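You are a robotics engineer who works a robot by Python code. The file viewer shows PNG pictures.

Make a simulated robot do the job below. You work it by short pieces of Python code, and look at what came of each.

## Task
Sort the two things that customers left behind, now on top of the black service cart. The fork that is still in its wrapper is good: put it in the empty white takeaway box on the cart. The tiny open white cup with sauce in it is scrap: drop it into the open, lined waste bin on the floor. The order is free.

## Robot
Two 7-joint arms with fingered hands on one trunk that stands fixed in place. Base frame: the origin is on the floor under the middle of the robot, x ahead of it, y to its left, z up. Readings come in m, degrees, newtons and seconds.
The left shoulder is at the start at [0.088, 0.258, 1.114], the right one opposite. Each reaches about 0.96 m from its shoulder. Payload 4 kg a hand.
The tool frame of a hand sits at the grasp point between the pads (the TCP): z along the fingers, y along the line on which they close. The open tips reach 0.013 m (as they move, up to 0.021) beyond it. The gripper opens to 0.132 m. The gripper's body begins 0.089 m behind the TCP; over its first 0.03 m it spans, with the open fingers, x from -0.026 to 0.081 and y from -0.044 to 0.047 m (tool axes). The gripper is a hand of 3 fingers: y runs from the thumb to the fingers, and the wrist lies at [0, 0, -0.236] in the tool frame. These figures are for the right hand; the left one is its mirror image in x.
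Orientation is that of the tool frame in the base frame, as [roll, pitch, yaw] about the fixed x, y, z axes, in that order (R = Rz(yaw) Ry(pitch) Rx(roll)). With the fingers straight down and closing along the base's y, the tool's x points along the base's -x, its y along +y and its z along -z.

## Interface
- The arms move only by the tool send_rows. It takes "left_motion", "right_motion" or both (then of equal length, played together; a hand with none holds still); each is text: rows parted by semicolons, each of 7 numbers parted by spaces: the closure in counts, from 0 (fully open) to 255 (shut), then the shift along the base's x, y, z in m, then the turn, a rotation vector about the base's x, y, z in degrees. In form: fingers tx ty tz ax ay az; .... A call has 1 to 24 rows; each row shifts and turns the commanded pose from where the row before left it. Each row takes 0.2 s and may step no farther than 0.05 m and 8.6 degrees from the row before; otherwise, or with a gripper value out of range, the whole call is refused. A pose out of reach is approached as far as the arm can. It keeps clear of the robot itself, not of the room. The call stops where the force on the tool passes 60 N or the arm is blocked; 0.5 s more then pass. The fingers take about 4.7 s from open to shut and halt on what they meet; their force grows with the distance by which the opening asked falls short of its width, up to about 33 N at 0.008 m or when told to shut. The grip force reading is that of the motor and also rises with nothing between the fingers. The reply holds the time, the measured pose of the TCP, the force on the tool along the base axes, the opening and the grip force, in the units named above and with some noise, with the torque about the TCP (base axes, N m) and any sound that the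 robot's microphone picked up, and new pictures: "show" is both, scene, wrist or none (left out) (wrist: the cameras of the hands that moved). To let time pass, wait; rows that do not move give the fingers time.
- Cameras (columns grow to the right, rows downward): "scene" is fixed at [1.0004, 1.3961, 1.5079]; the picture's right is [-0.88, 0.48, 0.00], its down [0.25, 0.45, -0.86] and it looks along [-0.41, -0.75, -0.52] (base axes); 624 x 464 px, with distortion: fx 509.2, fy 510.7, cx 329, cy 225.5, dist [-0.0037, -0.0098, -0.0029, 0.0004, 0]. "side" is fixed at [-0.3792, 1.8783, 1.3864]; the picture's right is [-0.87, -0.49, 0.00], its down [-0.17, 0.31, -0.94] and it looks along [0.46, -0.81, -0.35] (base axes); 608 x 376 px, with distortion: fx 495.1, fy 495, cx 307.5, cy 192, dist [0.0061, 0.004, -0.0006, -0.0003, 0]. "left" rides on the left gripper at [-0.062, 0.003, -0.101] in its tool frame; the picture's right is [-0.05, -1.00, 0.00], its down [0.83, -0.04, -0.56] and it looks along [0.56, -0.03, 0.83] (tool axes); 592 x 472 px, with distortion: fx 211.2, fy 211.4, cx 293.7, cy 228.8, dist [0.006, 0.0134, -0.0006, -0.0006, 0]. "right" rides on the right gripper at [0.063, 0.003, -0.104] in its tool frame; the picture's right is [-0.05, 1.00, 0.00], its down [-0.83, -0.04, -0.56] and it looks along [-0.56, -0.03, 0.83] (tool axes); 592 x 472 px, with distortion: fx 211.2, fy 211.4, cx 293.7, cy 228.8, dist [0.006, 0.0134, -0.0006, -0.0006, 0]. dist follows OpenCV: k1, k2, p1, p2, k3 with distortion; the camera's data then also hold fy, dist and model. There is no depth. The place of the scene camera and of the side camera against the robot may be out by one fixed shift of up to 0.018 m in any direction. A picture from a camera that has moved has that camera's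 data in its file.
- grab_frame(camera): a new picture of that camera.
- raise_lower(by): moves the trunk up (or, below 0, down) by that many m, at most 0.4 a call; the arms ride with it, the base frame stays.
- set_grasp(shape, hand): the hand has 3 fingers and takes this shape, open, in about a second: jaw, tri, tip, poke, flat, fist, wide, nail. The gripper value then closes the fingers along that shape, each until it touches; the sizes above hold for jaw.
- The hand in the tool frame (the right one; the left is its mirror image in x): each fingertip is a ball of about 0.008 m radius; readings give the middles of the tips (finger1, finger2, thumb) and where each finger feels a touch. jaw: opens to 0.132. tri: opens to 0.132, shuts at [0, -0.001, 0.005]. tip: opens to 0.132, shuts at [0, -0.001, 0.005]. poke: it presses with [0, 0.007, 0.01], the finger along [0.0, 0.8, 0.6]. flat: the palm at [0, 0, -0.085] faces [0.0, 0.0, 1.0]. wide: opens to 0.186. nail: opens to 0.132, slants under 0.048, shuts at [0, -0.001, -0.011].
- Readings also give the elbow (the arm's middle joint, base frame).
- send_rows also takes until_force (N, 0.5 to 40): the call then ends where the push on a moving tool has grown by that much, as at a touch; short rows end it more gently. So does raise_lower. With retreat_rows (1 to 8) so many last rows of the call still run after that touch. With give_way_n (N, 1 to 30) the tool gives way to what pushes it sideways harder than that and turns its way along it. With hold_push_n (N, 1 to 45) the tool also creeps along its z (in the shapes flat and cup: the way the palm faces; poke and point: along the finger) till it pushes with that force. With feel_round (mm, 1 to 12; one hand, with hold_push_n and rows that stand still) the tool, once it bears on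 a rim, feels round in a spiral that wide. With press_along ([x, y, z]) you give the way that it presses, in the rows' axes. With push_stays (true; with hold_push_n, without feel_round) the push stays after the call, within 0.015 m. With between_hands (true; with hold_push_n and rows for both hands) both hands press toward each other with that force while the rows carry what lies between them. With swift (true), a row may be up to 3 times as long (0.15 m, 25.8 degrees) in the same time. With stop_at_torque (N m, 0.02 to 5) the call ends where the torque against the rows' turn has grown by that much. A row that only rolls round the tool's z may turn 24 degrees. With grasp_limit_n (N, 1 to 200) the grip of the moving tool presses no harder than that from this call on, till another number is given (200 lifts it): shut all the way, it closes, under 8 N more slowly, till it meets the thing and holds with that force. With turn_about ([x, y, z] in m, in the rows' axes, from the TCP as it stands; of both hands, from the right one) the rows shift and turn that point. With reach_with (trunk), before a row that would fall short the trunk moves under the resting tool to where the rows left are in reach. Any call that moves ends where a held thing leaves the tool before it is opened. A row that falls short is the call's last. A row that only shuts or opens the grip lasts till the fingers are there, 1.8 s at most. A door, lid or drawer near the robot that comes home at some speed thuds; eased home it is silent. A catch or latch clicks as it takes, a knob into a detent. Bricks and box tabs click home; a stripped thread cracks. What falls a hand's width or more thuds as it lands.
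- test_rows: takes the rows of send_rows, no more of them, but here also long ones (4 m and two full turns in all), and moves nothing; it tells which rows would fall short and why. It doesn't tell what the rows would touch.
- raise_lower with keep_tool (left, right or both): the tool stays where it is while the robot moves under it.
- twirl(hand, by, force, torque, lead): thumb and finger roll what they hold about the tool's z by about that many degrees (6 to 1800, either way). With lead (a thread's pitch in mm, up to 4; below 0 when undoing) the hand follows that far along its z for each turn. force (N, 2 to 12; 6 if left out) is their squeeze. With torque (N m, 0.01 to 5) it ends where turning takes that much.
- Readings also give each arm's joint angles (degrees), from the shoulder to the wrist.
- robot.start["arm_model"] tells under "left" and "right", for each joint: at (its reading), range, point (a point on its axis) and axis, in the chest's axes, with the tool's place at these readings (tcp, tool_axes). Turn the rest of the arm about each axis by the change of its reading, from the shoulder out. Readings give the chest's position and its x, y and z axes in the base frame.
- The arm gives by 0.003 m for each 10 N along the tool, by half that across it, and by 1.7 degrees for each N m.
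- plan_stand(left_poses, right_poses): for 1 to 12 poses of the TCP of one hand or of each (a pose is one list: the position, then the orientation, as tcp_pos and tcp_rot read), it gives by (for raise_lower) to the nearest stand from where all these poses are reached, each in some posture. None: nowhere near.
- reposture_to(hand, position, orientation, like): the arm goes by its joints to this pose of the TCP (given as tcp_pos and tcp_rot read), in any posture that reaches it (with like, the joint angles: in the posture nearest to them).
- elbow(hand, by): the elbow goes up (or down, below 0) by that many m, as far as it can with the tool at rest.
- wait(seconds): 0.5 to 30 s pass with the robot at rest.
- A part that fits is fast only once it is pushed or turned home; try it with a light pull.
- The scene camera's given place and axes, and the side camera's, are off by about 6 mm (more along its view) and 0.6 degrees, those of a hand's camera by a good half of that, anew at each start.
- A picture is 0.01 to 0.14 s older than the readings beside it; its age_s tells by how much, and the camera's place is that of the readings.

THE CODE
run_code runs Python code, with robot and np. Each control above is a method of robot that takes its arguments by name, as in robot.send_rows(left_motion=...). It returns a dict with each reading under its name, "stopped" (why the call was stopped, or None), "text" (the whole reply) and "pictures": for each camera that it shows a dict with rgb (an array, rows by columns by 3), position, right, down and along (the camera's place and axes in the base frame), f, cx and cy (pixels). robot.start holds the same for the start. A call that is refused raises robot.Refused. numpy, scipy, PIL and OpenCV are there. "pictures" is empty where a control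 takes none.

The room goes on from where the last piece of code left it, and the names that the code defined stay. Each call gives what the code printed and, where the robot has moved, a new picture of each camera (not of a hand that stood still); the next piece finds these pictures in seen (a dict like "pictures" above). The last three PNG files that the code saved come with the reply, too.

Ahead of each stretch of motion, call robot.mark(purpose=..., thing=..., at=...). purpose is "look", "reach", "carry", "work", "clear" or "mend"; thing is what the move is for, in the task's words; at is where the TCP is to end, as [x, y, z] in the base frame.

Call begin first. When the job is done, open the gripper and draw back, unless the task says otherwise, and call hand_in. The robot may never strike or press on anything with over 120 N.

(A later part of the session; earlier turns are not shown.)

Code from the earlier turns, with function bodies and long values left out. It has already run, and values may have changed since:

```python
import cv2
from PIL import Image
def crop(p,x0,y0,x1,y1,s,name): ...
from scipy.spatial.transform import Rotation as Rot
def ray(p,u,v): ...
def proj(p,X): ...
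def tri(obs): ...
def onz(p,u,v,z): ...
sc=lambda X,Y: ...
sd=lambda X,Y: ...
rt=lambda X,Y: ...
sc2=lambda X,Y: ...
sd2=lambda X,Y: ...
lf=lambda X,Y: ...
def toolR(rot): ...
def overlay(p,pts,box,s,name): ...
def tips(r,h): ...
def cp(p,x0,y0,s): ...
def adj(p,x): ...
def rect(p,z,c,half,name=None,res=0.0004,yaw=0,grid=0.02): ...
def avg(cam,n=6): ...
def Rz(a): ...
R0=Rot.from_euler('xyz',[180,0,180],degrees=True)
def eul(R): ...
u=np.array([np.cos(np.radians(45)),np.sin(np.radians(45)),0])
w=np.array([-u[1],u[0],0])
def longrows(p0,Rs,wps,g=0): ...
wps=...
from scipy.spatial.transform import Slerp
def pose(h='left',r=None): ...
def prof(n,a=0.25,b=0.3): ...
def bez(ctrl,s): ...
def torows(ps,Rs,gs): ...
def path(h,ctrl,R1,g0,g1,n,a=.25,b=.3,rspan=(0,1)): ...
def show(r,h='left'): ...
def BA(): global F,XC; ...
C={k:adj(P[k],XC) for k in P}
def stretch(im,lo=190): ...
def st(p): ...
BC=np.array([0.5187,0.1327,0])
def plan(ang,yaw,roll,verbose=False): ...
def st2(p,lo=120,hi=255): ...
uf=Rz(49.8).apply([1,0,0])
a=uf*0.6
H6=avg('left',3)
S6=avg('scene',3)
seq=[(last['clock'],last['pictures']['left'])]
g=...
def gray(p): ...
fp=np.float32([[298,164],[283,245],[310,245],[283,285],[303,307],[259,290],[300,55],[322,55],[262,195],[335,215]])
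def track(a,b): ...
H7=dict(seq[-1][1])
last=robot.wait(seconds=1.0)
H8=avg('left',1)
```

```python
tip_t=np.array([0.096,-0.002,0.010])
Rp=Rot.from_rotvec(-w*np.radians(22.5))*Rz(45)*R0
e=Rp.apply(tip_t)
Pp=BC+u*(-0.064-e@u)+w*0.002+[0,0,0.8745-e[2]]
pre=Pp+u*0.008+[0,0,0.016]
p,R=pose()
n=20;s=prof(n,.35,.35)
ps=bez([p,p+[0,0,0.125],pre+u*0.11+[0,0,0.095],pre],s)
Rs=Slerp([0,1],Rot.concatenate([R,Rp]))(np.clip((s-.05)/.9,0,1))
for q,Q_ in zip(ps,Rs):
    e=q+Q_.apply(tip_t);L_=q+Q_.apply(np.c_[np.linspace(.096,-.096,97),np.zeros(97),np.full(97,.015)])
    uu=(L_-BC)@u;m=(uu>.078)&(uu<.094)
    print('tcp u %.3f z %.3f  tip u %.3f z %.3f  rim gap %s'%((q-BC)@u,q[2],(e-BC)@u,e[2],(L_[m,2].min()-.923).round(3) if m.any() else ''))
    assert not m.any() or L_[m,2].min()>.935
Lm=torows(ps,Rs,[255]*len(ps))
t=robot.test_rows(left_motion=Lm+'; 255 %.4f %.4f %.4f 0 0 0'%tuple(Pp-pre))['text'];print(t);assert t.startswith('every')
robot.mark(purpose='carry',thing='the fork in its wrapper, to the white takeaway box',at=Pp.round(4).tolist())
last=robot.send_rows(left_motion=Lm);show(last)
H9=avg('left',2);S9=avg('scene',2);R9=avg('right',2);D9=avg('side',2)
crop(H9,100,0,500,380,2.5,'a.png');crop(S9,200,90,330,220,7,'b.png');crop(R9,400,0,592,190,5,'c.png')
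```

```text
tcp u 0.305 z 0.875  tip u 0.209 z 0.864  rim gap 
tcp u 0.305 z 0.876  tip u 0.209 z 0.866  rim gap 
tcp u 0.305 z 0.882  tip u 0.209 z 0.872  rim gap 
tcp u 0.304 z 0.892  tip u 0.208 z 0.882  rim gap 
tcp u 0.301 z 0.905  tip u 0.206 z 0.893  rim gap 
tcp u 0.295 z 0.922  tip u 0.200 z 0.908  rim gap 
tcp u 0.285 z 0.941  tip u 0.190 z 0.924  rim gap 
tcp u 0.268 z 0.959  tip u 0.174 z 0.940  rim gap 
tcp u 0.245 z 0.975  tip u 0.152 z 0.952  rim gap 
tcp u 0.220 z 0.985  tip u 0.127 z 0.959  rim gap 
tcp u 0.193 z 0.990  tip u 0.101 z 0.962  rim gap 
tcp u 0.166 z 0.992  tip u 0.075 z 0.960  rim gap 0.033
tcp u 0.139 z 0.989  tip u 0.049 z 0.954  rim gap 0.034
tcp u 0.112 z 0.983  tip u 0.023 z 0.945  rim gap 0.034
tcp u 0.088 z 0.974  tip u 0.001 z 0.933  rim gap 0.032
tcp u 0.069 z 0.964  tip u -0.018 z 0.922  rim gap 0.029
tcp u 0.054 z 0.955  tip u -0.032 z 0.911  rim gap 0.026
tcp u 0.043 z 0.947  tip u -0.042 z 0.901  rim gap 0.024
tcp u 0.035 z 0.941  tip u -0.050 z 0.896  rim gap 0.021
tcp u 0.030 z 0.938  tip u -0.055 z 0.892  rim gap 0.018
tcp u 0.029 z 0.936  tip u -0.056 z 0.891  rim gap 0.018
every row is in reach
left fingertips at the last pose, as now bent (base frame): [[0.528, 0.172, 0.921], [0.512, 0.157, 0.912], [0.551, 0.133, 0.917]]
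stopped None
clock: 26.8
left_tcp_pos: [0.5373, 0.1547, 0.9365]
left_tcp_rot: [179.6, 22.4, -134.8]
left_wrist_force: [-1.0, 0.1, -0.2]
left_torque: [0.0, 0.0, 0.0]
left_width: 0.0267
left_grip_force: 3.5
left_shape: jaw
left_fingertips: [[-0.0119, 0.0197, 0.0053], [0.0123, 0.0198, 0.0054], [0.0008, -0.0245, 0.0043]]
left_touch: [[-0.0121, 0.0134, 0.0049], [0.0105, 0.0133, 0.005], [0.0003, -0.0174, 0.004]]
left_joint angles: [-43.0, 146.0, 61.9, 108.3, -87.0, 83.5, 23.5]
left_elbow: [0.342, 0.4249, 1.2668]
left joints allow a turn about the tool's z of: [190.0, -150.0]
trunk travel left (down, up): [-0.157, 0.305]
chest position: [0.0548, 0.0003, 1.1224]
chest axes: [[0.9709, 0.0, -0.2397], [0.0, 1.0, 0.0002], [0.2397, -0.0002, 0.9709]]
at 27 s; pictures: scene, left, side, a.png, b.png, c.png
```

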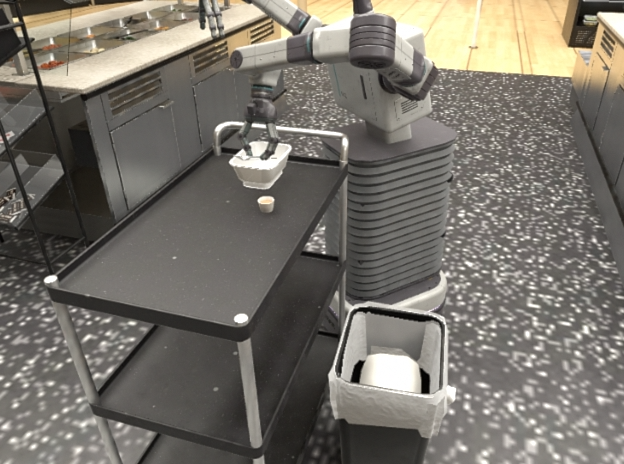

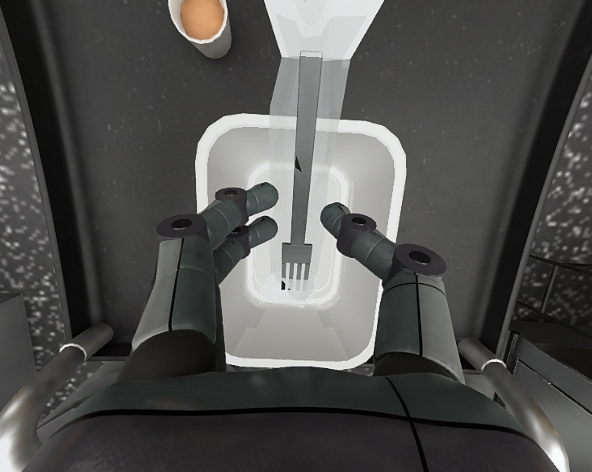

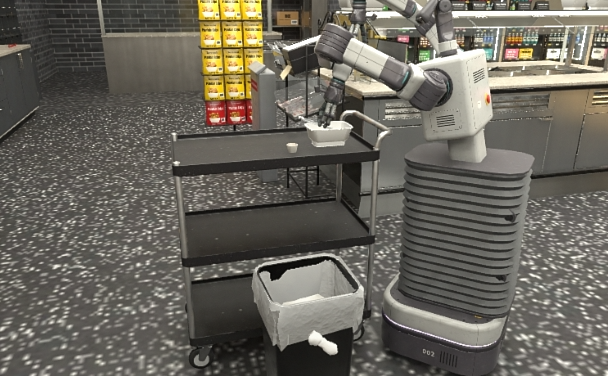

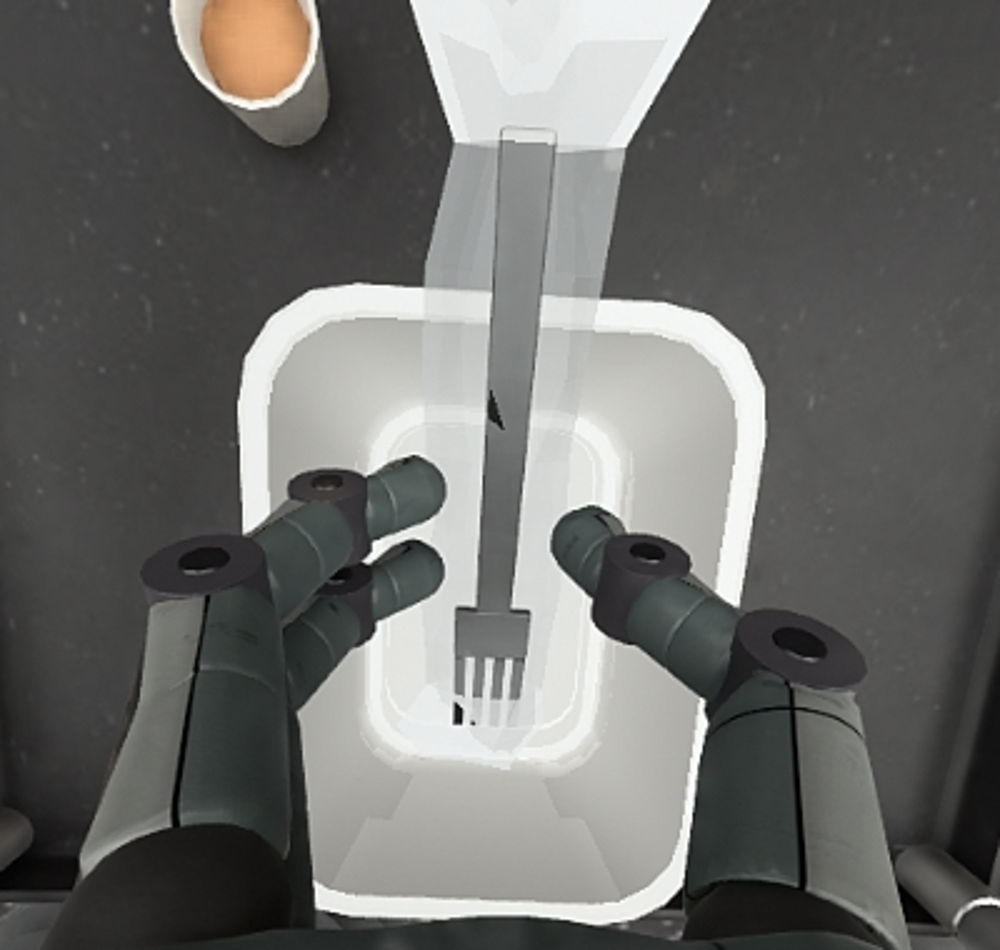

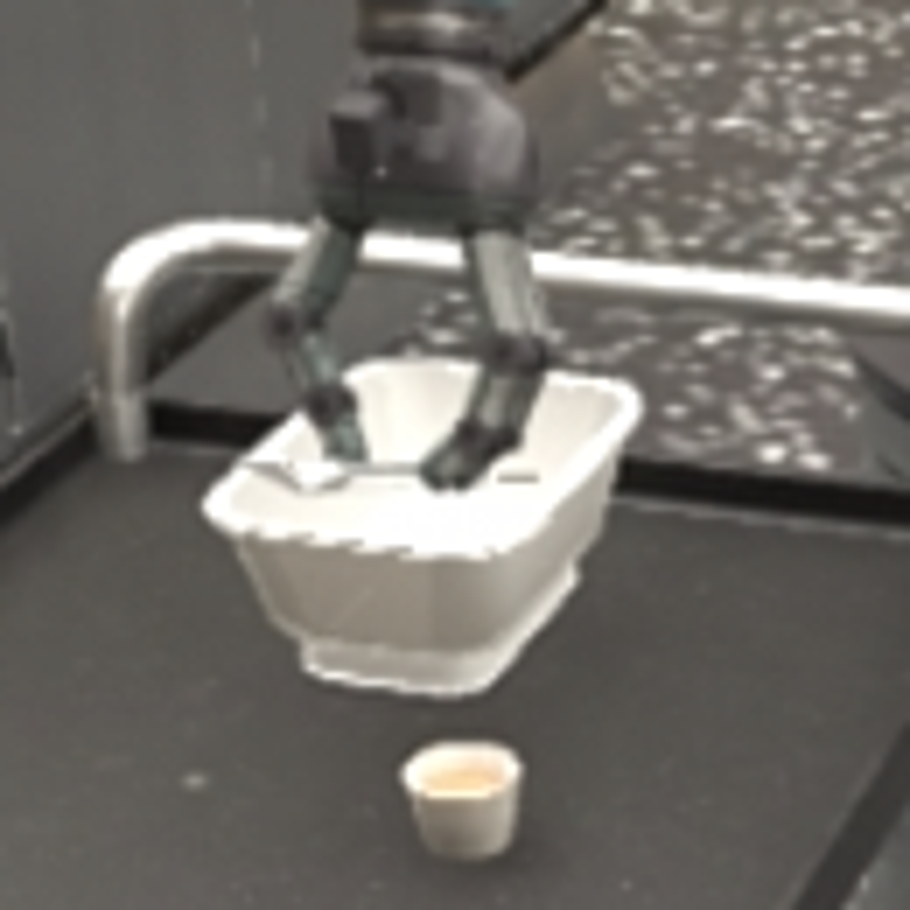

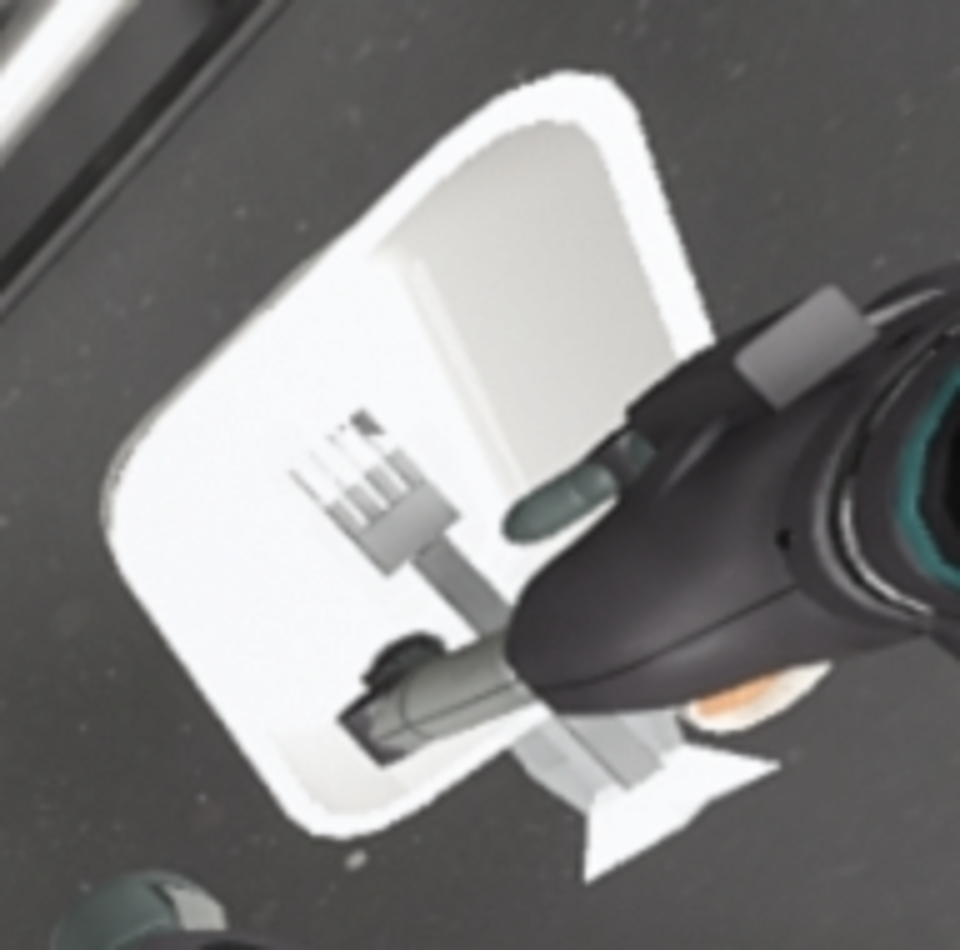

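```python
Image.fromarray(np.hstack([rect(adj(st(H9),XC),z,BC,0.11,yaw=45,grid=.01) for z in (0.923,0.868)])).save('a.png')
Image.fromarray(np.hstack([rect(adj(st(H9),XC),0.852,BC,0.11,yaw=45,grid=.01),rect(adj(H9,XC),0.877,(0.582,0.3087),0.11,yaw=45,grid=.01)])).save('b.png')
crop(D9,280,90,380,160,10,'c.png')
```

```text
at 27 s; pictures: a.png, b.png, c.png
```

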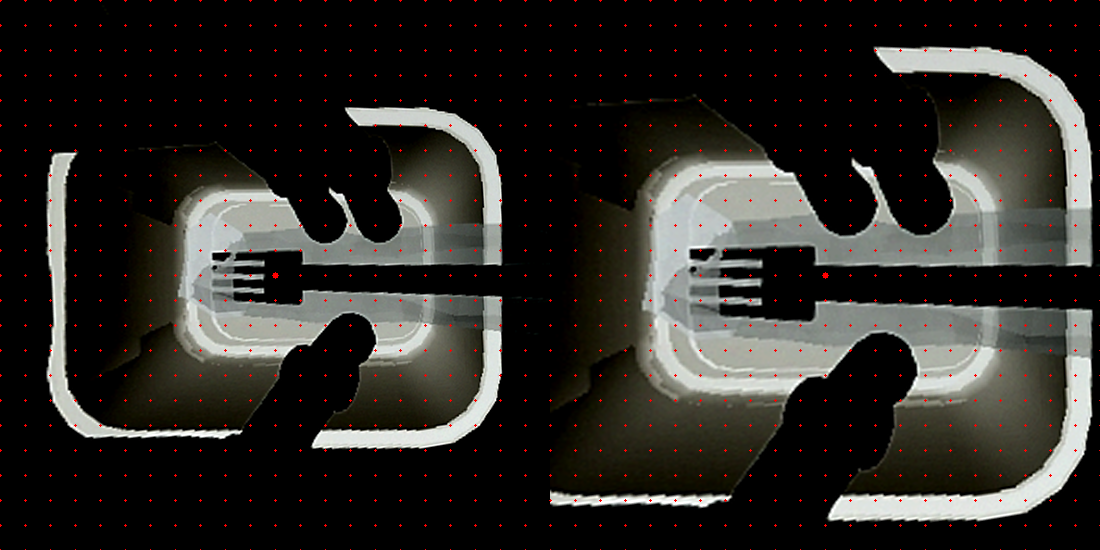

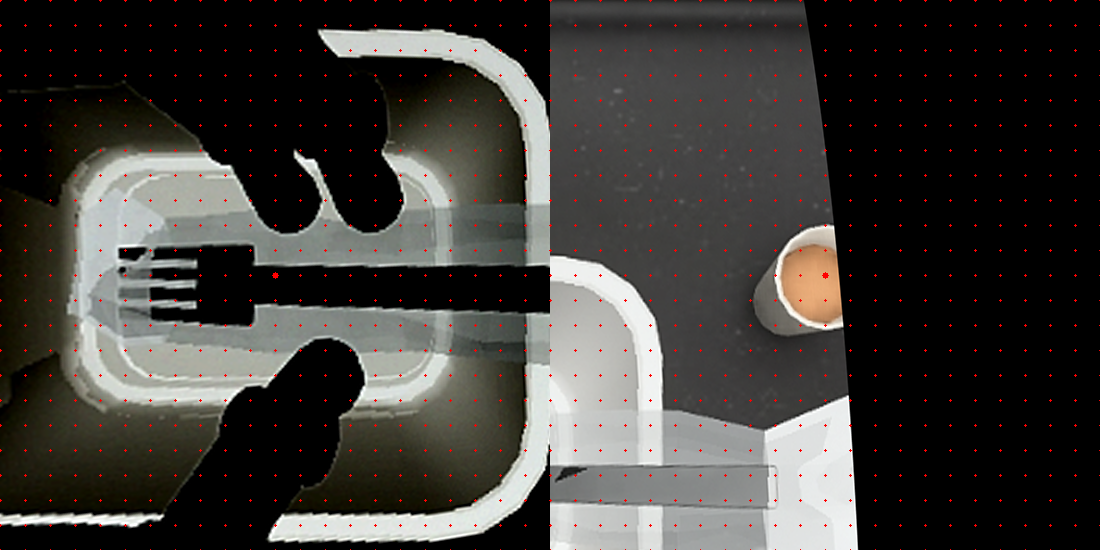

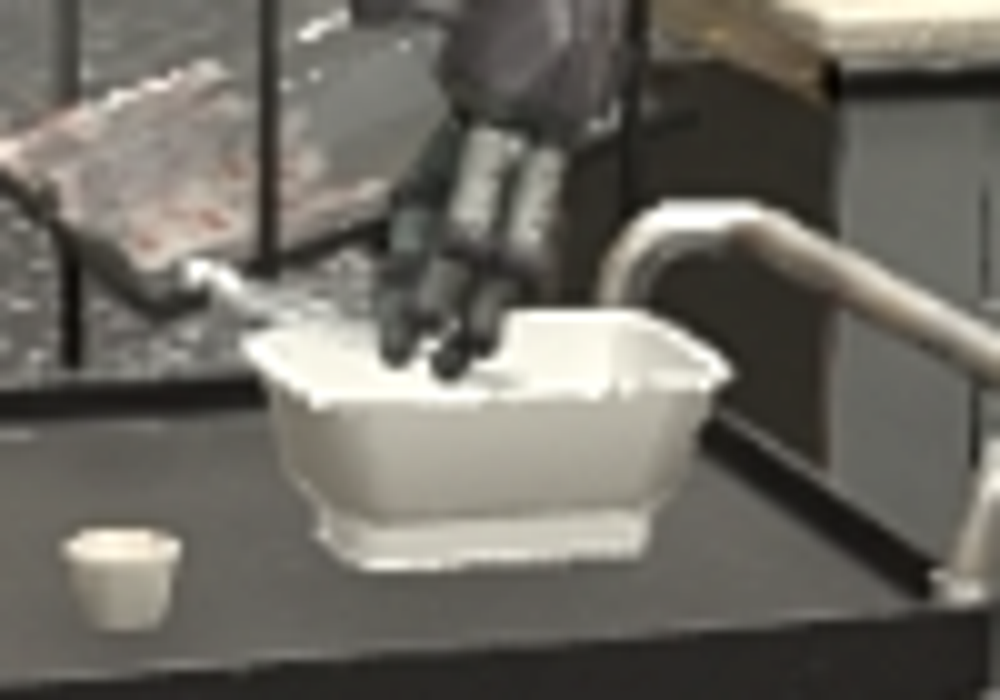

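```python
Rp=Rot.from_rotvec(-w*np.radians(27))*Rz(45)*R0
e=Rp.apply(tip_t)
Pp=BC+u*(-0.056-e@u)+w*0.0015+[0,0,0.861-e[2]];print(Pp)
Lm,_,_=path('left',[Pp],Rp,255,255,5,a=.3,b=.5)
t=robot.test_rows(left_motion=Lm)['text'];assert t.startswith('every'),t
robot.mark(purpose='carry',thing='the fork in its wrapper, to the white takeaway box',at=Pp.round(4).tolist())
last=robot.send_rows(left_motion=Lm);show(last)
robot.mark(purpose='clear',thing='the fork in its wrapper',at=(Pp+[0,0,0.05]).round(4).tolist())
last=robot.send_rows(left_motion='172 0 0 0 0 0 0');show(last)
H10=avg('left',2);S10=avg('scene',2);R10=avg('right',2);D10=avg('side',2)
crop(H10,100,0,500,380,2.5,'a.png');crop(D10,280,90,380,160,10,'b.png');crop(R10,400,0,592,190,5,'c.png')
```

```text
[0.53531469 0.15143601 0.91349315]
stopped None
clock: 28.3
left_tcp_pos: [0.537, 0.1502, 0.9144]
left_tcp_rot: [-179.9, 27.0, -135.1]
left_wrist_force: [0.3, -1.0, 2.9]
left_torque: [-0.02, 0.0, 0.0]
left_width: 0.0268
left_grip_force: 3.0
left_shape: jaw
left_fingertips: [[-0.0121, 0.0199, 0.0064], [0.0123, 0.0198, 0.0054], [0.0008, -0.0245, 0.0043]]
left_touch: [[-0.0127, 0.0142, 0.006], [0.0114, 0.0126, 0.0052], [0.0, -0.0166, 0.0046]]
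left_joint angles: [-49.7, 146.6, 66.7, 110.4, -96.0, 87.7, 28.6]
left_elbow: [0.3591, 0.4246, 1.2376]
left joints allow a turn about the tool's z of: [200.0, -140.0]
trunk travel left (down, up): [-0.157, 0.305]
chest position: [0.0549, 0.0001, 1.1222]
chest axes: [[0.9708, 0.0001, -0.24], [0.0, 1.0, 0.0003], [0.24, -0.0003, 0.9708]]
stopped None
clock: 29.4
left_tcp_pos: [0.5361, 0.1502, 0.9138]
left_tcp_rot: [-179.9, 27.0, -135.2]
left_wrist_force: [-0.2, 0.7, -0.1]
left_mean force: [0.07, -0.05, 0.52]
left_torque: [0.01, -0.03, -0.02]
left_width: 0.0412
left_grip_force: 0.0
left_shape: jaw
left_fingertips: [[-0.0116, 0.0291, 0.0058], [0.012, 0.0285, 0.0054], [0.0003, -0.0302, 0.0041]]
left_joint angles: [-49.6, 146.6, 66.6, 110.5, -96.0, 87.6, 28.7]
left_elbow: [0.3591, 0.4246, 1.2376]
left joints allow a turn about the tool's z of: [200.0, -140.0]
trunk travel left (down, up): [-0.157, 0.305]
chest position: [0.0547, 0.0003, 1.1223]
chest axes: [[0.9709, 0.0001, -0.2397], [0.0, 1.0, 0.0002], [0.2397, -0.0002, 0.9709]]
at 30 s; pictures: scene, left, side, a.png, b.png, c.png
```

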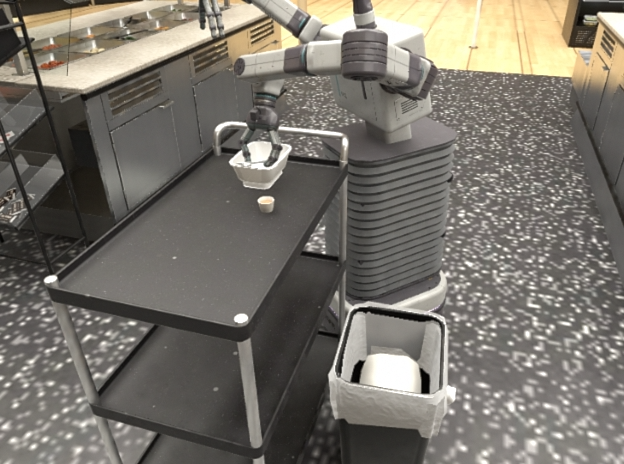

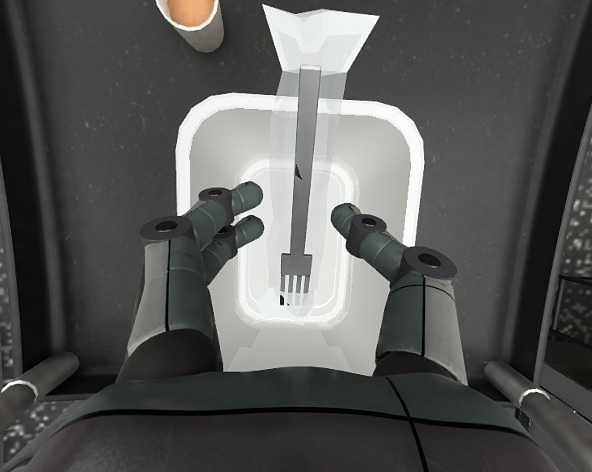

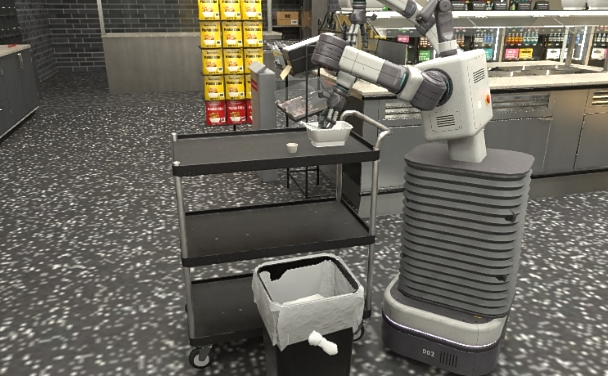

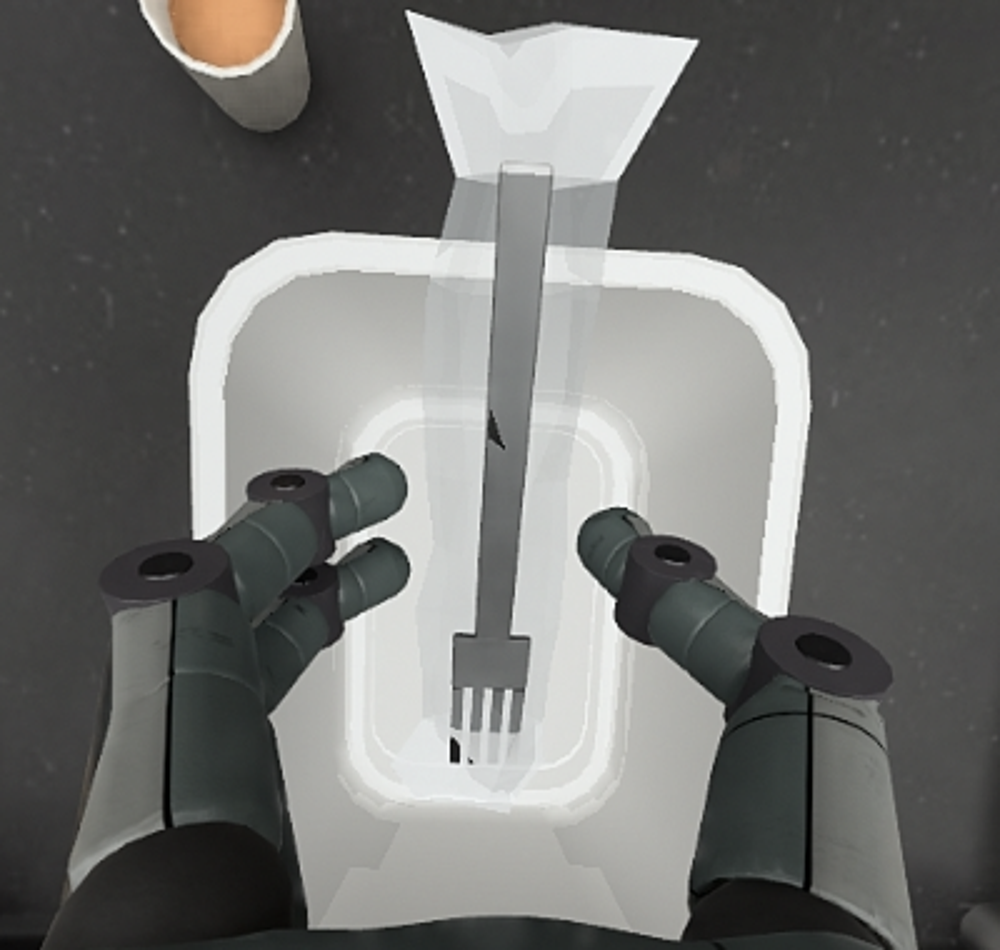

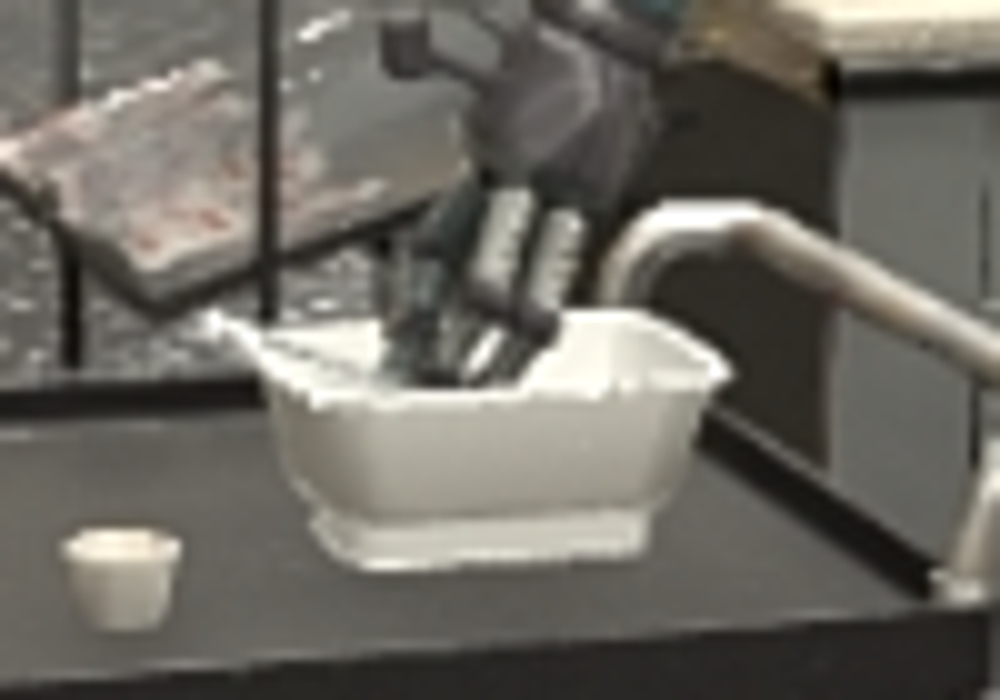

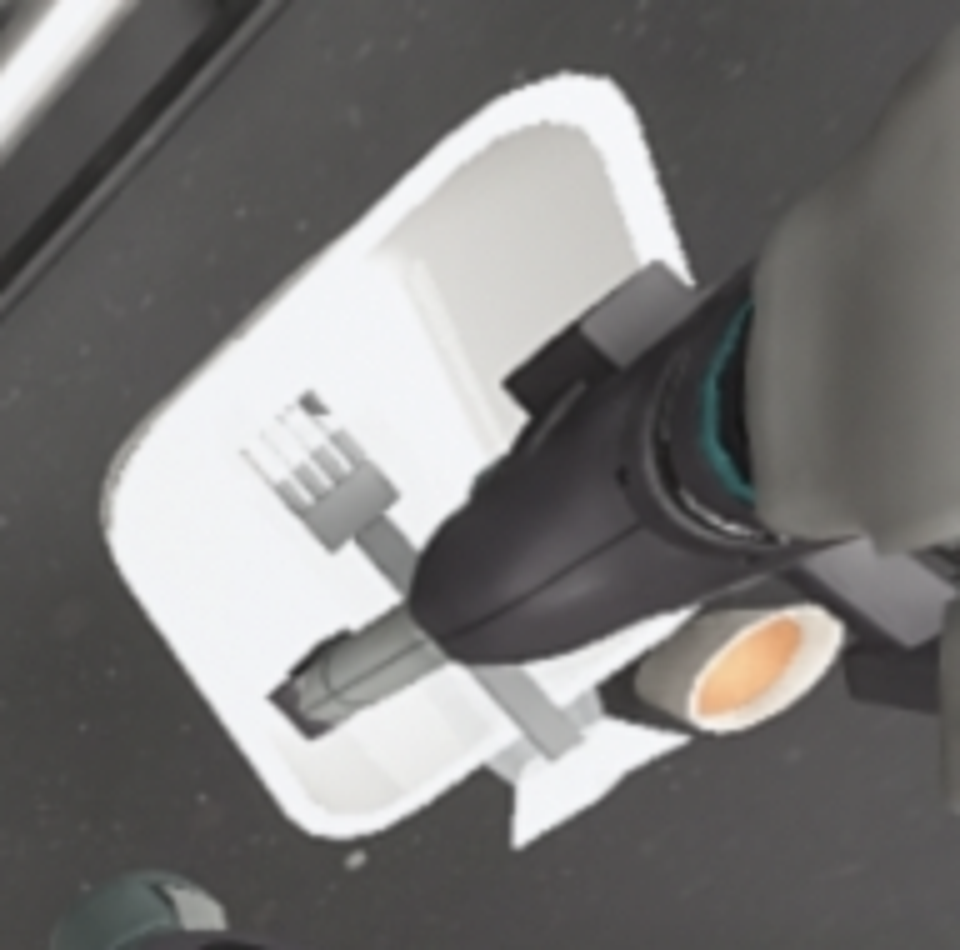

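```python
CUP=np.array([0.582,0.3085,0.871]);Rc=Rz(45)*R0
p,R=pose()
n=17;s=prof(n,.25,.4)
ps=bez([p,p+[0,0,0.10],CUP+[0,0,0.15],CUP+[0,0,0.13],CUP],s)
Rs=Slerp([0,1],Rot.concatenate([R,Rc]))(np.clip((s-.08)/.7,0,1))
gs=np.interp(s,[0,.12,.55,1],[172,172,135,135])
# clearance of the tips from the box rim and the fork's end
obs=[BC+u*a+w*b+[0,0,.923] for a in np.linspace(-.089,.089,30) for b in (-.067,-.06,.06,.067)]+[BC+u*a+w*b+[0,0,.923] for b in np.linspace(-.067,.067,30) for a in (.082,.089)]+[BC+u*a+w*b+[0,0,.933+(a-.082)*.48] for a in np.linspace(.07,.115,8) for b in np.linspace(-.025,.025,9)]
obs=np.array(obs)
for q,Q_,g in zip(ps,Rs,gs):
    h=0.066*(1-g/255)+.009
    T=q+Q_.apply([[x,sg*(h+dy),z] for x,sg in ((.012,1),(-.012,1),(0,-1)) for dy,z in ((0,.005),(.013,-.013),(.024,-.046))])
    print(q.round(3),int(g),round(np.linalg.norm(T[:,None]-obs,axis=2).min()-.01,3))
Lm=torows(ps,Rs,gs)
t=robot.test_rows(left_motion=Lm)['text'];print(t);assert t.startswith('every')
robot.mark(purpose='reach',thing='the tiny white cup with sauce',at=CUP.tolist())
last=robot.send_rows(left_motion=Lm);show(last)
H11=avg('left',2);S11=avg('scene',2);D11=avg('side',2)
crop(H11,150,80,450,350,3.5,'a.png');crop(S11,200,110,330,240,7,'b.png')
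rect(adj(H11,XC),0.878,pose()[0],0.07,name='c.png',yaw=45,grid=.01,res=.0002);
```

```text
[0.536 0.15  0.914] 172 0.007
[0.536 0.15  0.917] 172 0.006
[0.536 0.151 0.926] 172 0.009
[0.538 0.155 0.942] 172 0.018
[0.541 0.166 0.961] 168 0.025
[0.546 0.186 0.979] 160 0.037
[0.553 0.209 0.991] 153 0.039
[0.56  0.234 0.998] 145 0.036
[0.568 0.26  0.998] 138 0.036
[0.575 0.284 0.988] 135 0.037
[0.579 0.299 0.967] 135 0.039
[0.581 0.306 0.942] 135 0.042
[0.582 0.308 0.921] 135 0.045
[0.582 0.308 0.903] 135 0.044
[0.582 0.308 0.889] 135 0.046
[0.582 0.308 0.879] 135 0.049
[0.582 0.308 0.873] 135 0.052
[0.582 0.308 0.871] 135 0.053
every row is in reach
left fingertips at the last pose, as now bent (base frame): [[0.57, 0.338, 0.865], [0.553, 0.321, 0.866], [0.604, 0.288, 0.867]]
stopped None
clock: 33.2
left_tcp_pos: [0.5829, 0.3098, 0.8717]
left_tcp_rot: [-180.0, -0.1, -134.9]
left_wrist_force: [-0.3, 0.2, 0.5]
left_torque: [-0.01, -0.02, -0.03]
left_width: 0.0612
left_grip_force: 0.2
left_shape: jaw
left_fingertips: [[-0.0123, 0.038, 0.0047], [0.0116, 0.0377, 0.0043], [0.0002, -0.0398, 0.0039]]
left_joint angles: [-49.1, 123.7, 53.5, 93.8, -75.9, 75.9, -13.9]
left_elbow: [0.2815, 0.5283, 1.1927]
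left joints allow a turn about the tool's z of: [160.0, -190.0]
trunk travel left (down, up): [-0.157, 0.305]
chest position: [0.0534, 0.0004, 1.1228]
chest axes: [[0.9707, -0.0002, -0.2403], [0.0, 1.0, -0.0007], [0.2403, 0.0007, 0.9707]]
at 34 s; pictures: scene, left, side, a.png, b.png, c.png
```

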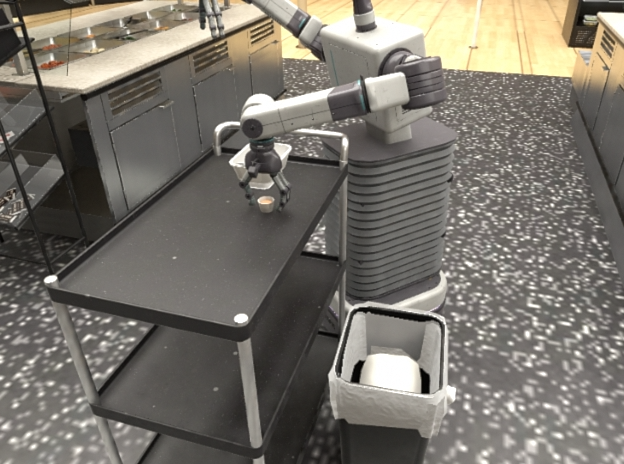

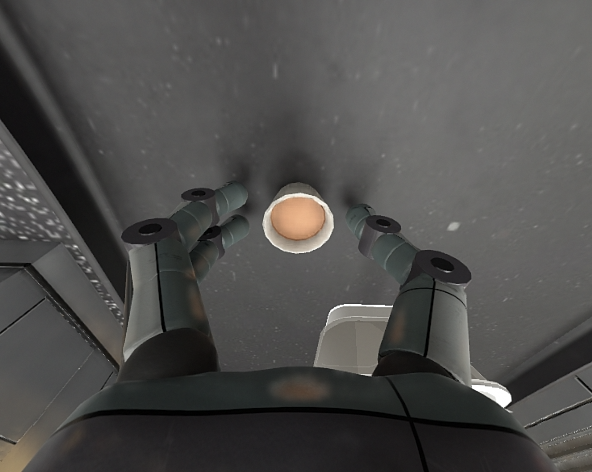

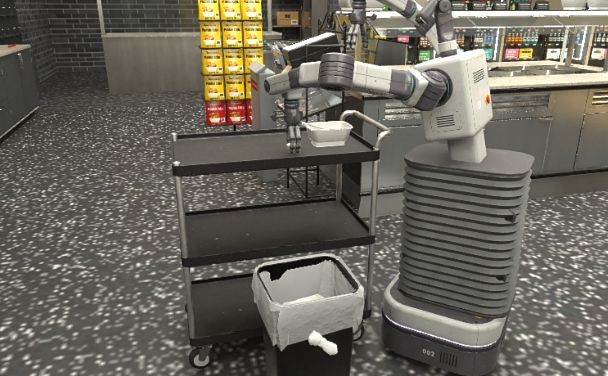

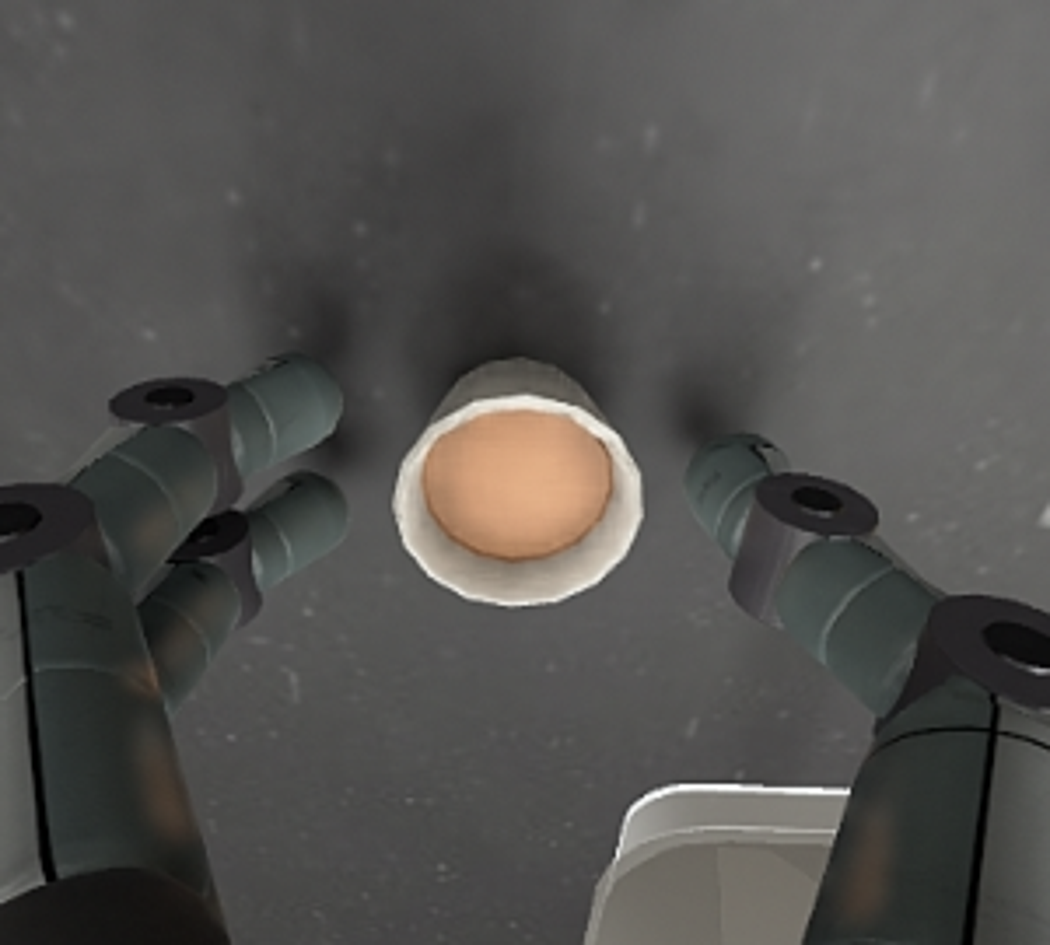

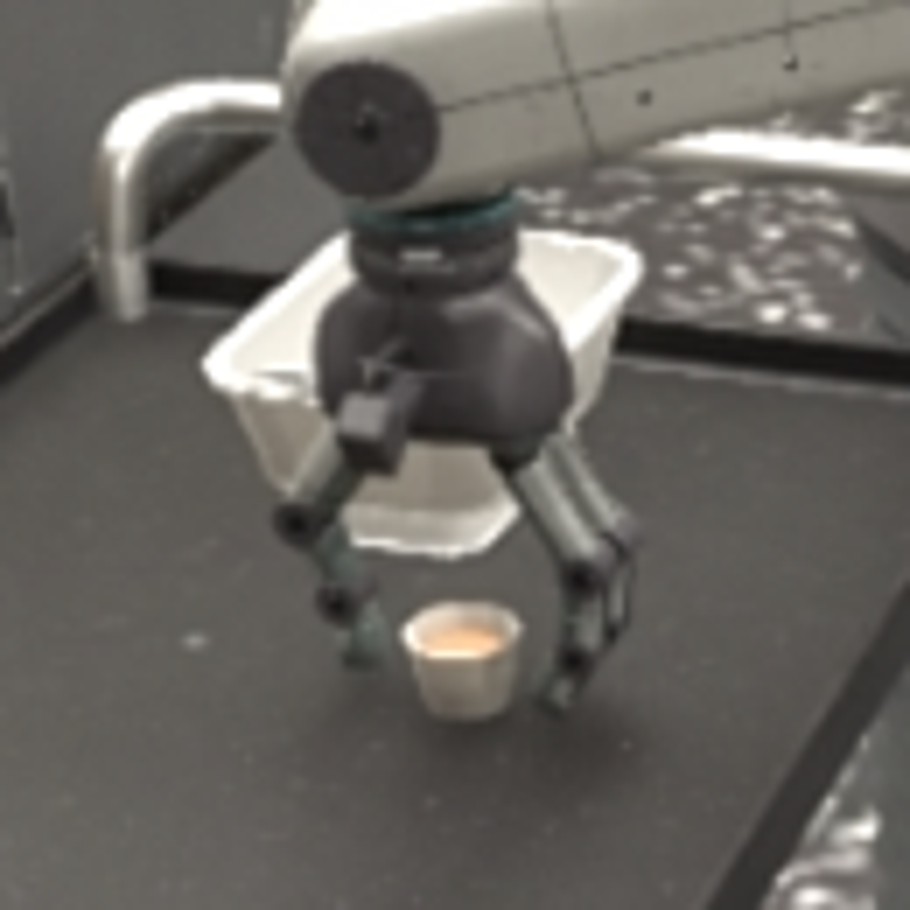

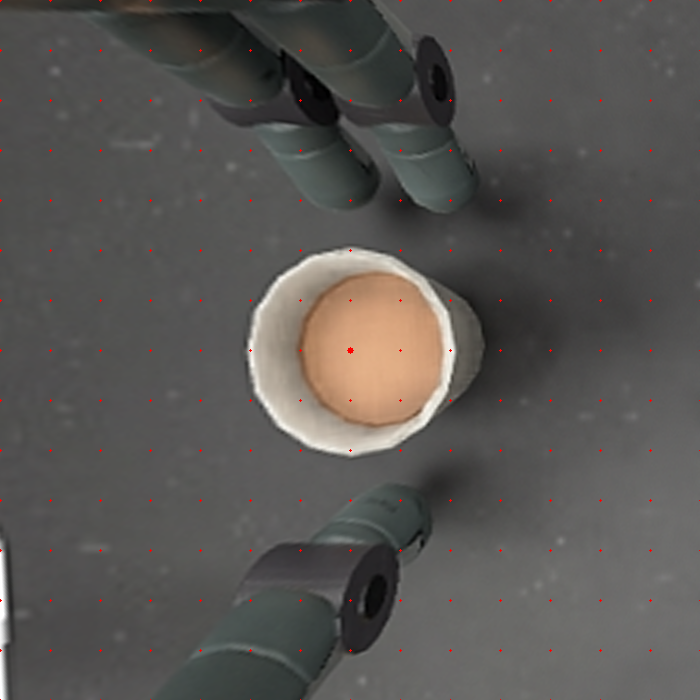

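```python
last=robot.send_rows(left_motion='; '.join(['255 0 0 0 0 0 0']*4),grasp_limit_n=3.5);show(last)
H12=avg('left',2);S12=avg('scene',3);D12=avg('side',3)
crop(H12,150,80,450,350,3.5,'a.png')
BIN=np.mean([F[k] for k in ('my','mx','py','px')],0);print(BIN)
Image.fromarray(np.hstack([rect(q,0.497,BIN,0.22,yaw=45,grid=.02,res=.0008) for q in (C['left'],adj(S12,XC))])).save('b.png')
Image.fromarray(np.hstack([rect(q,0.40,BIN,0.2,yaw=45,grid=.02,res=.001) for q in (C['left'],adj(S12,XC),adj(D12,XC))])).save('c.png')
```

```text
stopped None
clock: 35.8
left_tcp_pos: [0.5832, 0.3095, 0.8712]
left_tcp_rot: [-180.0, -0.1, -134.9]
left_wrist_force: [0.6, 0.1, 0.3]
left_mean force: [0.01, -0.08, -0.04]
left_torque: [0.02, 0.0, -0.03]
left_width: 0.0303
left_grip_force: 3.2
left_shape: jaw
left_fingertips: [[-0.012, 0.0232, 0.005], [0.0117, 0.024, 0.0053], [0.0002, -0.0233, 0.0039]]
left_touch: [[-0.0095, 0.0172, 0.0047], [0.0091, 0.0185, 0.0038], [0.001, -0.0174, 0.0034]]
left_joint angles: [-49.1, 123.8, 53.5, 93.8, -75.9, 75.9, -13.9]
left_elbow: [0.283, 0.5278, 1.1931]
left joints allow a turn about the tool's z of: [160.0, -190.0]
trunk travel left (down, up): [-0.157, 0.305]
chest position: [0.0534, 0.0003, 1.1228]
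chest axes: [[0.9707, -0.0002, -0.2403], [0.0, 1.0, -0.0007], [0.2403, 0.0006, 0.9707]]
[0.35741794 0.59199384 0.49653293]
at 36 s; pictures: scene, left, side, a.png, b.png, c.png
```

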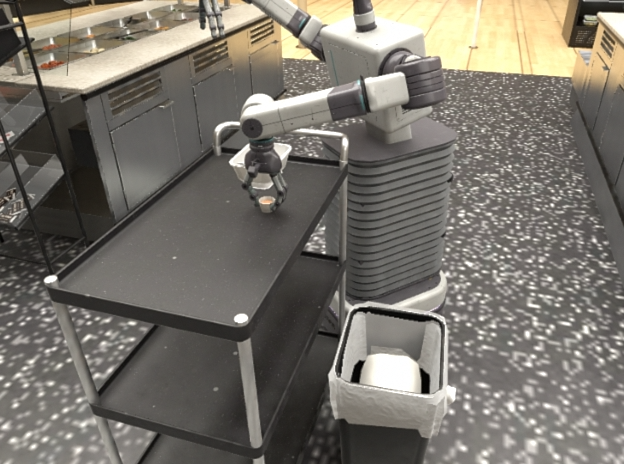

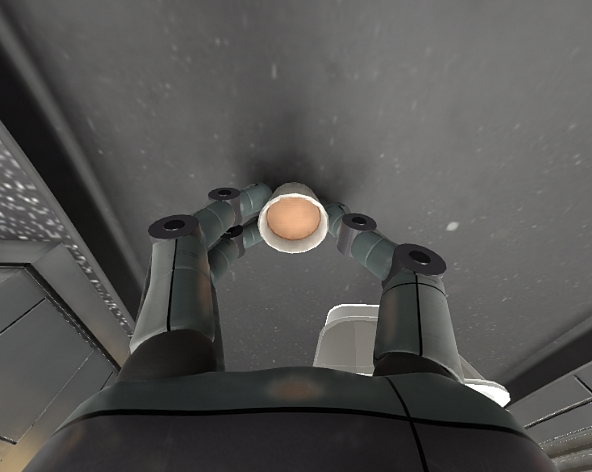

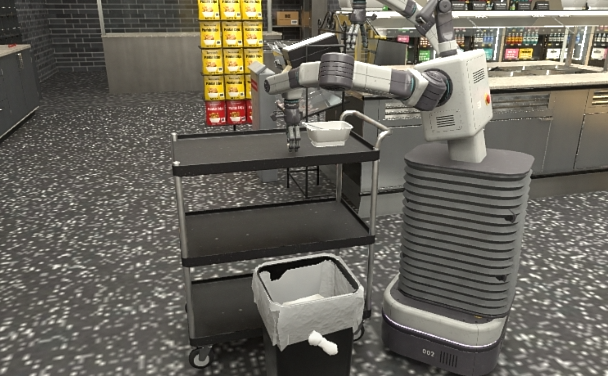

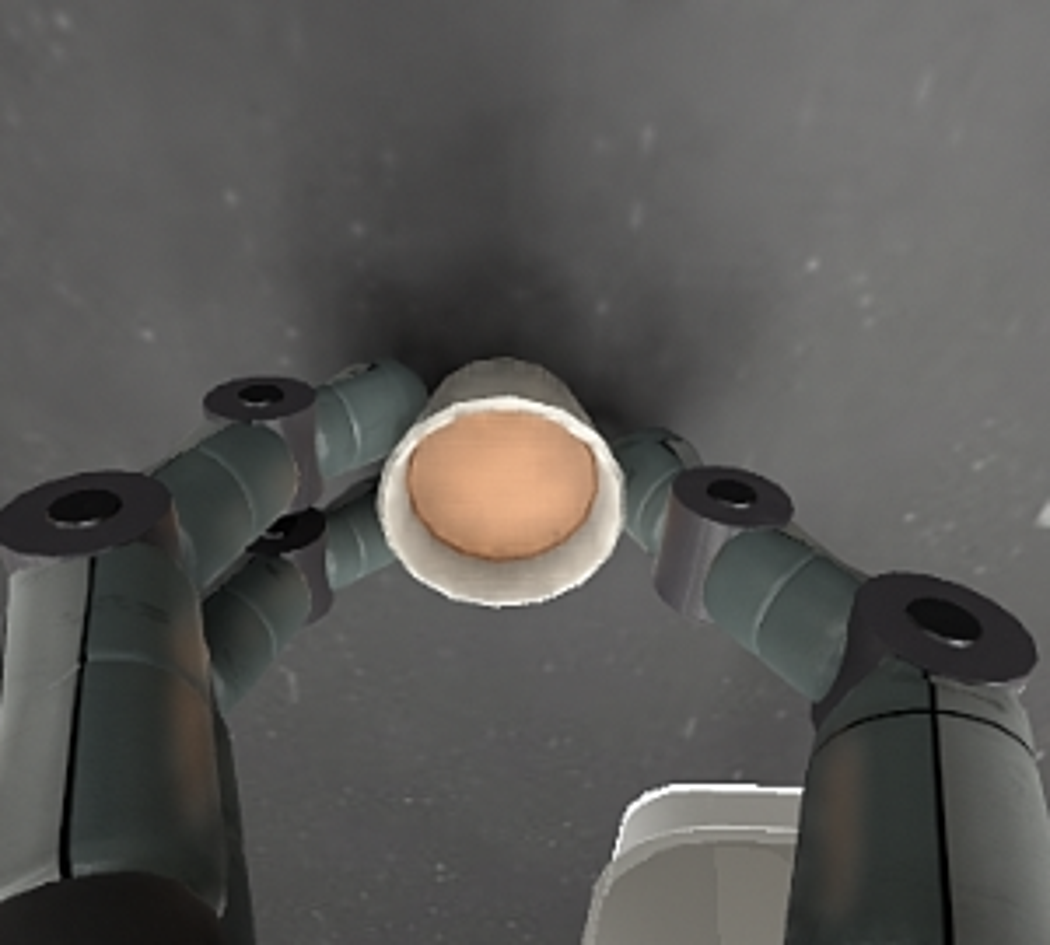

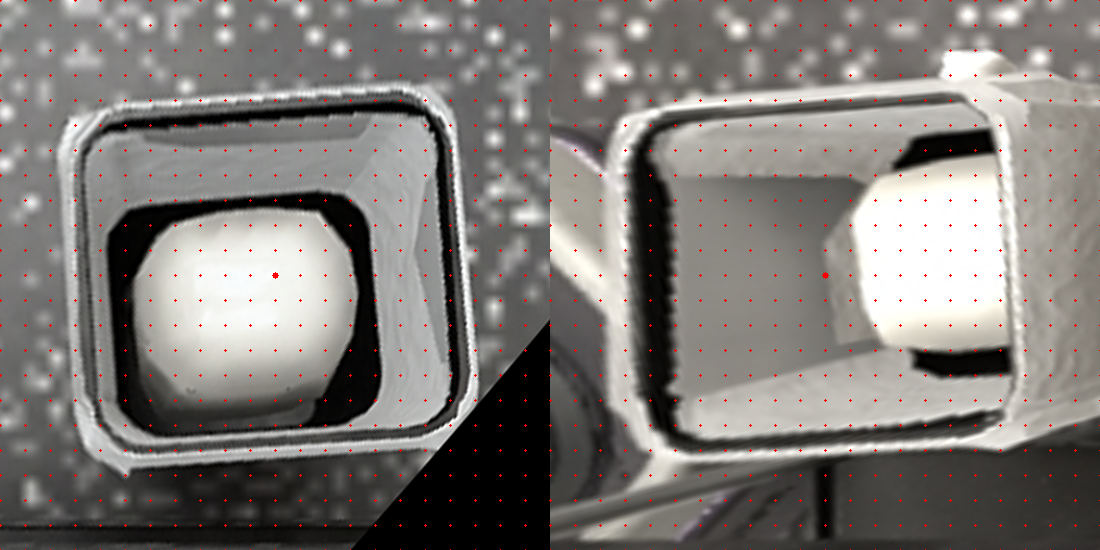

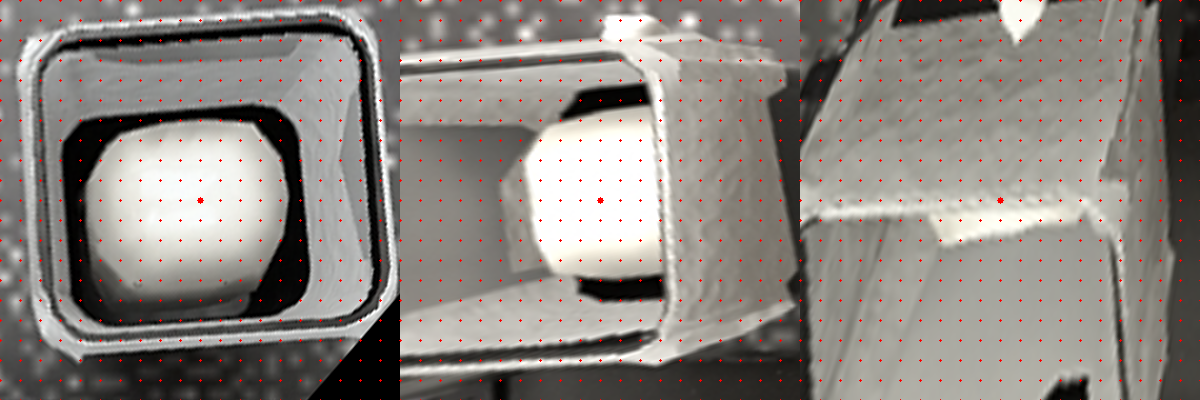

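```python
p,R=pose();Rc=Rz(47)*R0
B1=np.array([0.356,0.591,0.56])
n=24;s=prof(n,.3,.25)
ps=bez([p,p+[0,0,0.14],[0.42,0.51,1.03],[B1[0],B1[1],1.0],[B1[0],B1[1],0.8],B1],s)
Rs=Slerp([0,1],Rot.concatenate([R,Rc]))(s)
for q in ps: print('u %.3f w %.3f z %.3f'%((q-BC)@u,(q-BC)@w,q[2]))
Lm=torows(ps,Rs,[255]*len(ps))
print(robot.test_rows(left_motion=Lm)['text'])
wps=[(ps[i],Rs[i]) for i in range(2,25,2)]+[(B1-[0,0,d],Rc) for d in (.03,.06,.09,.12,.15,.18)]
print(robot.test_rows(left_motion=longrows(p,R,wps,255))['text'])
```

```text
Traceback (most recent call last):
  File "code30", line 6, in <module>
    Rs=Slerp([0,1],Rot.concatenate([R,Rc]))(s)
ValueError: Interpolation times must be within the range [0, 1], both inclusive.
at 36 s; pictures: none, as the robot has not moved
```

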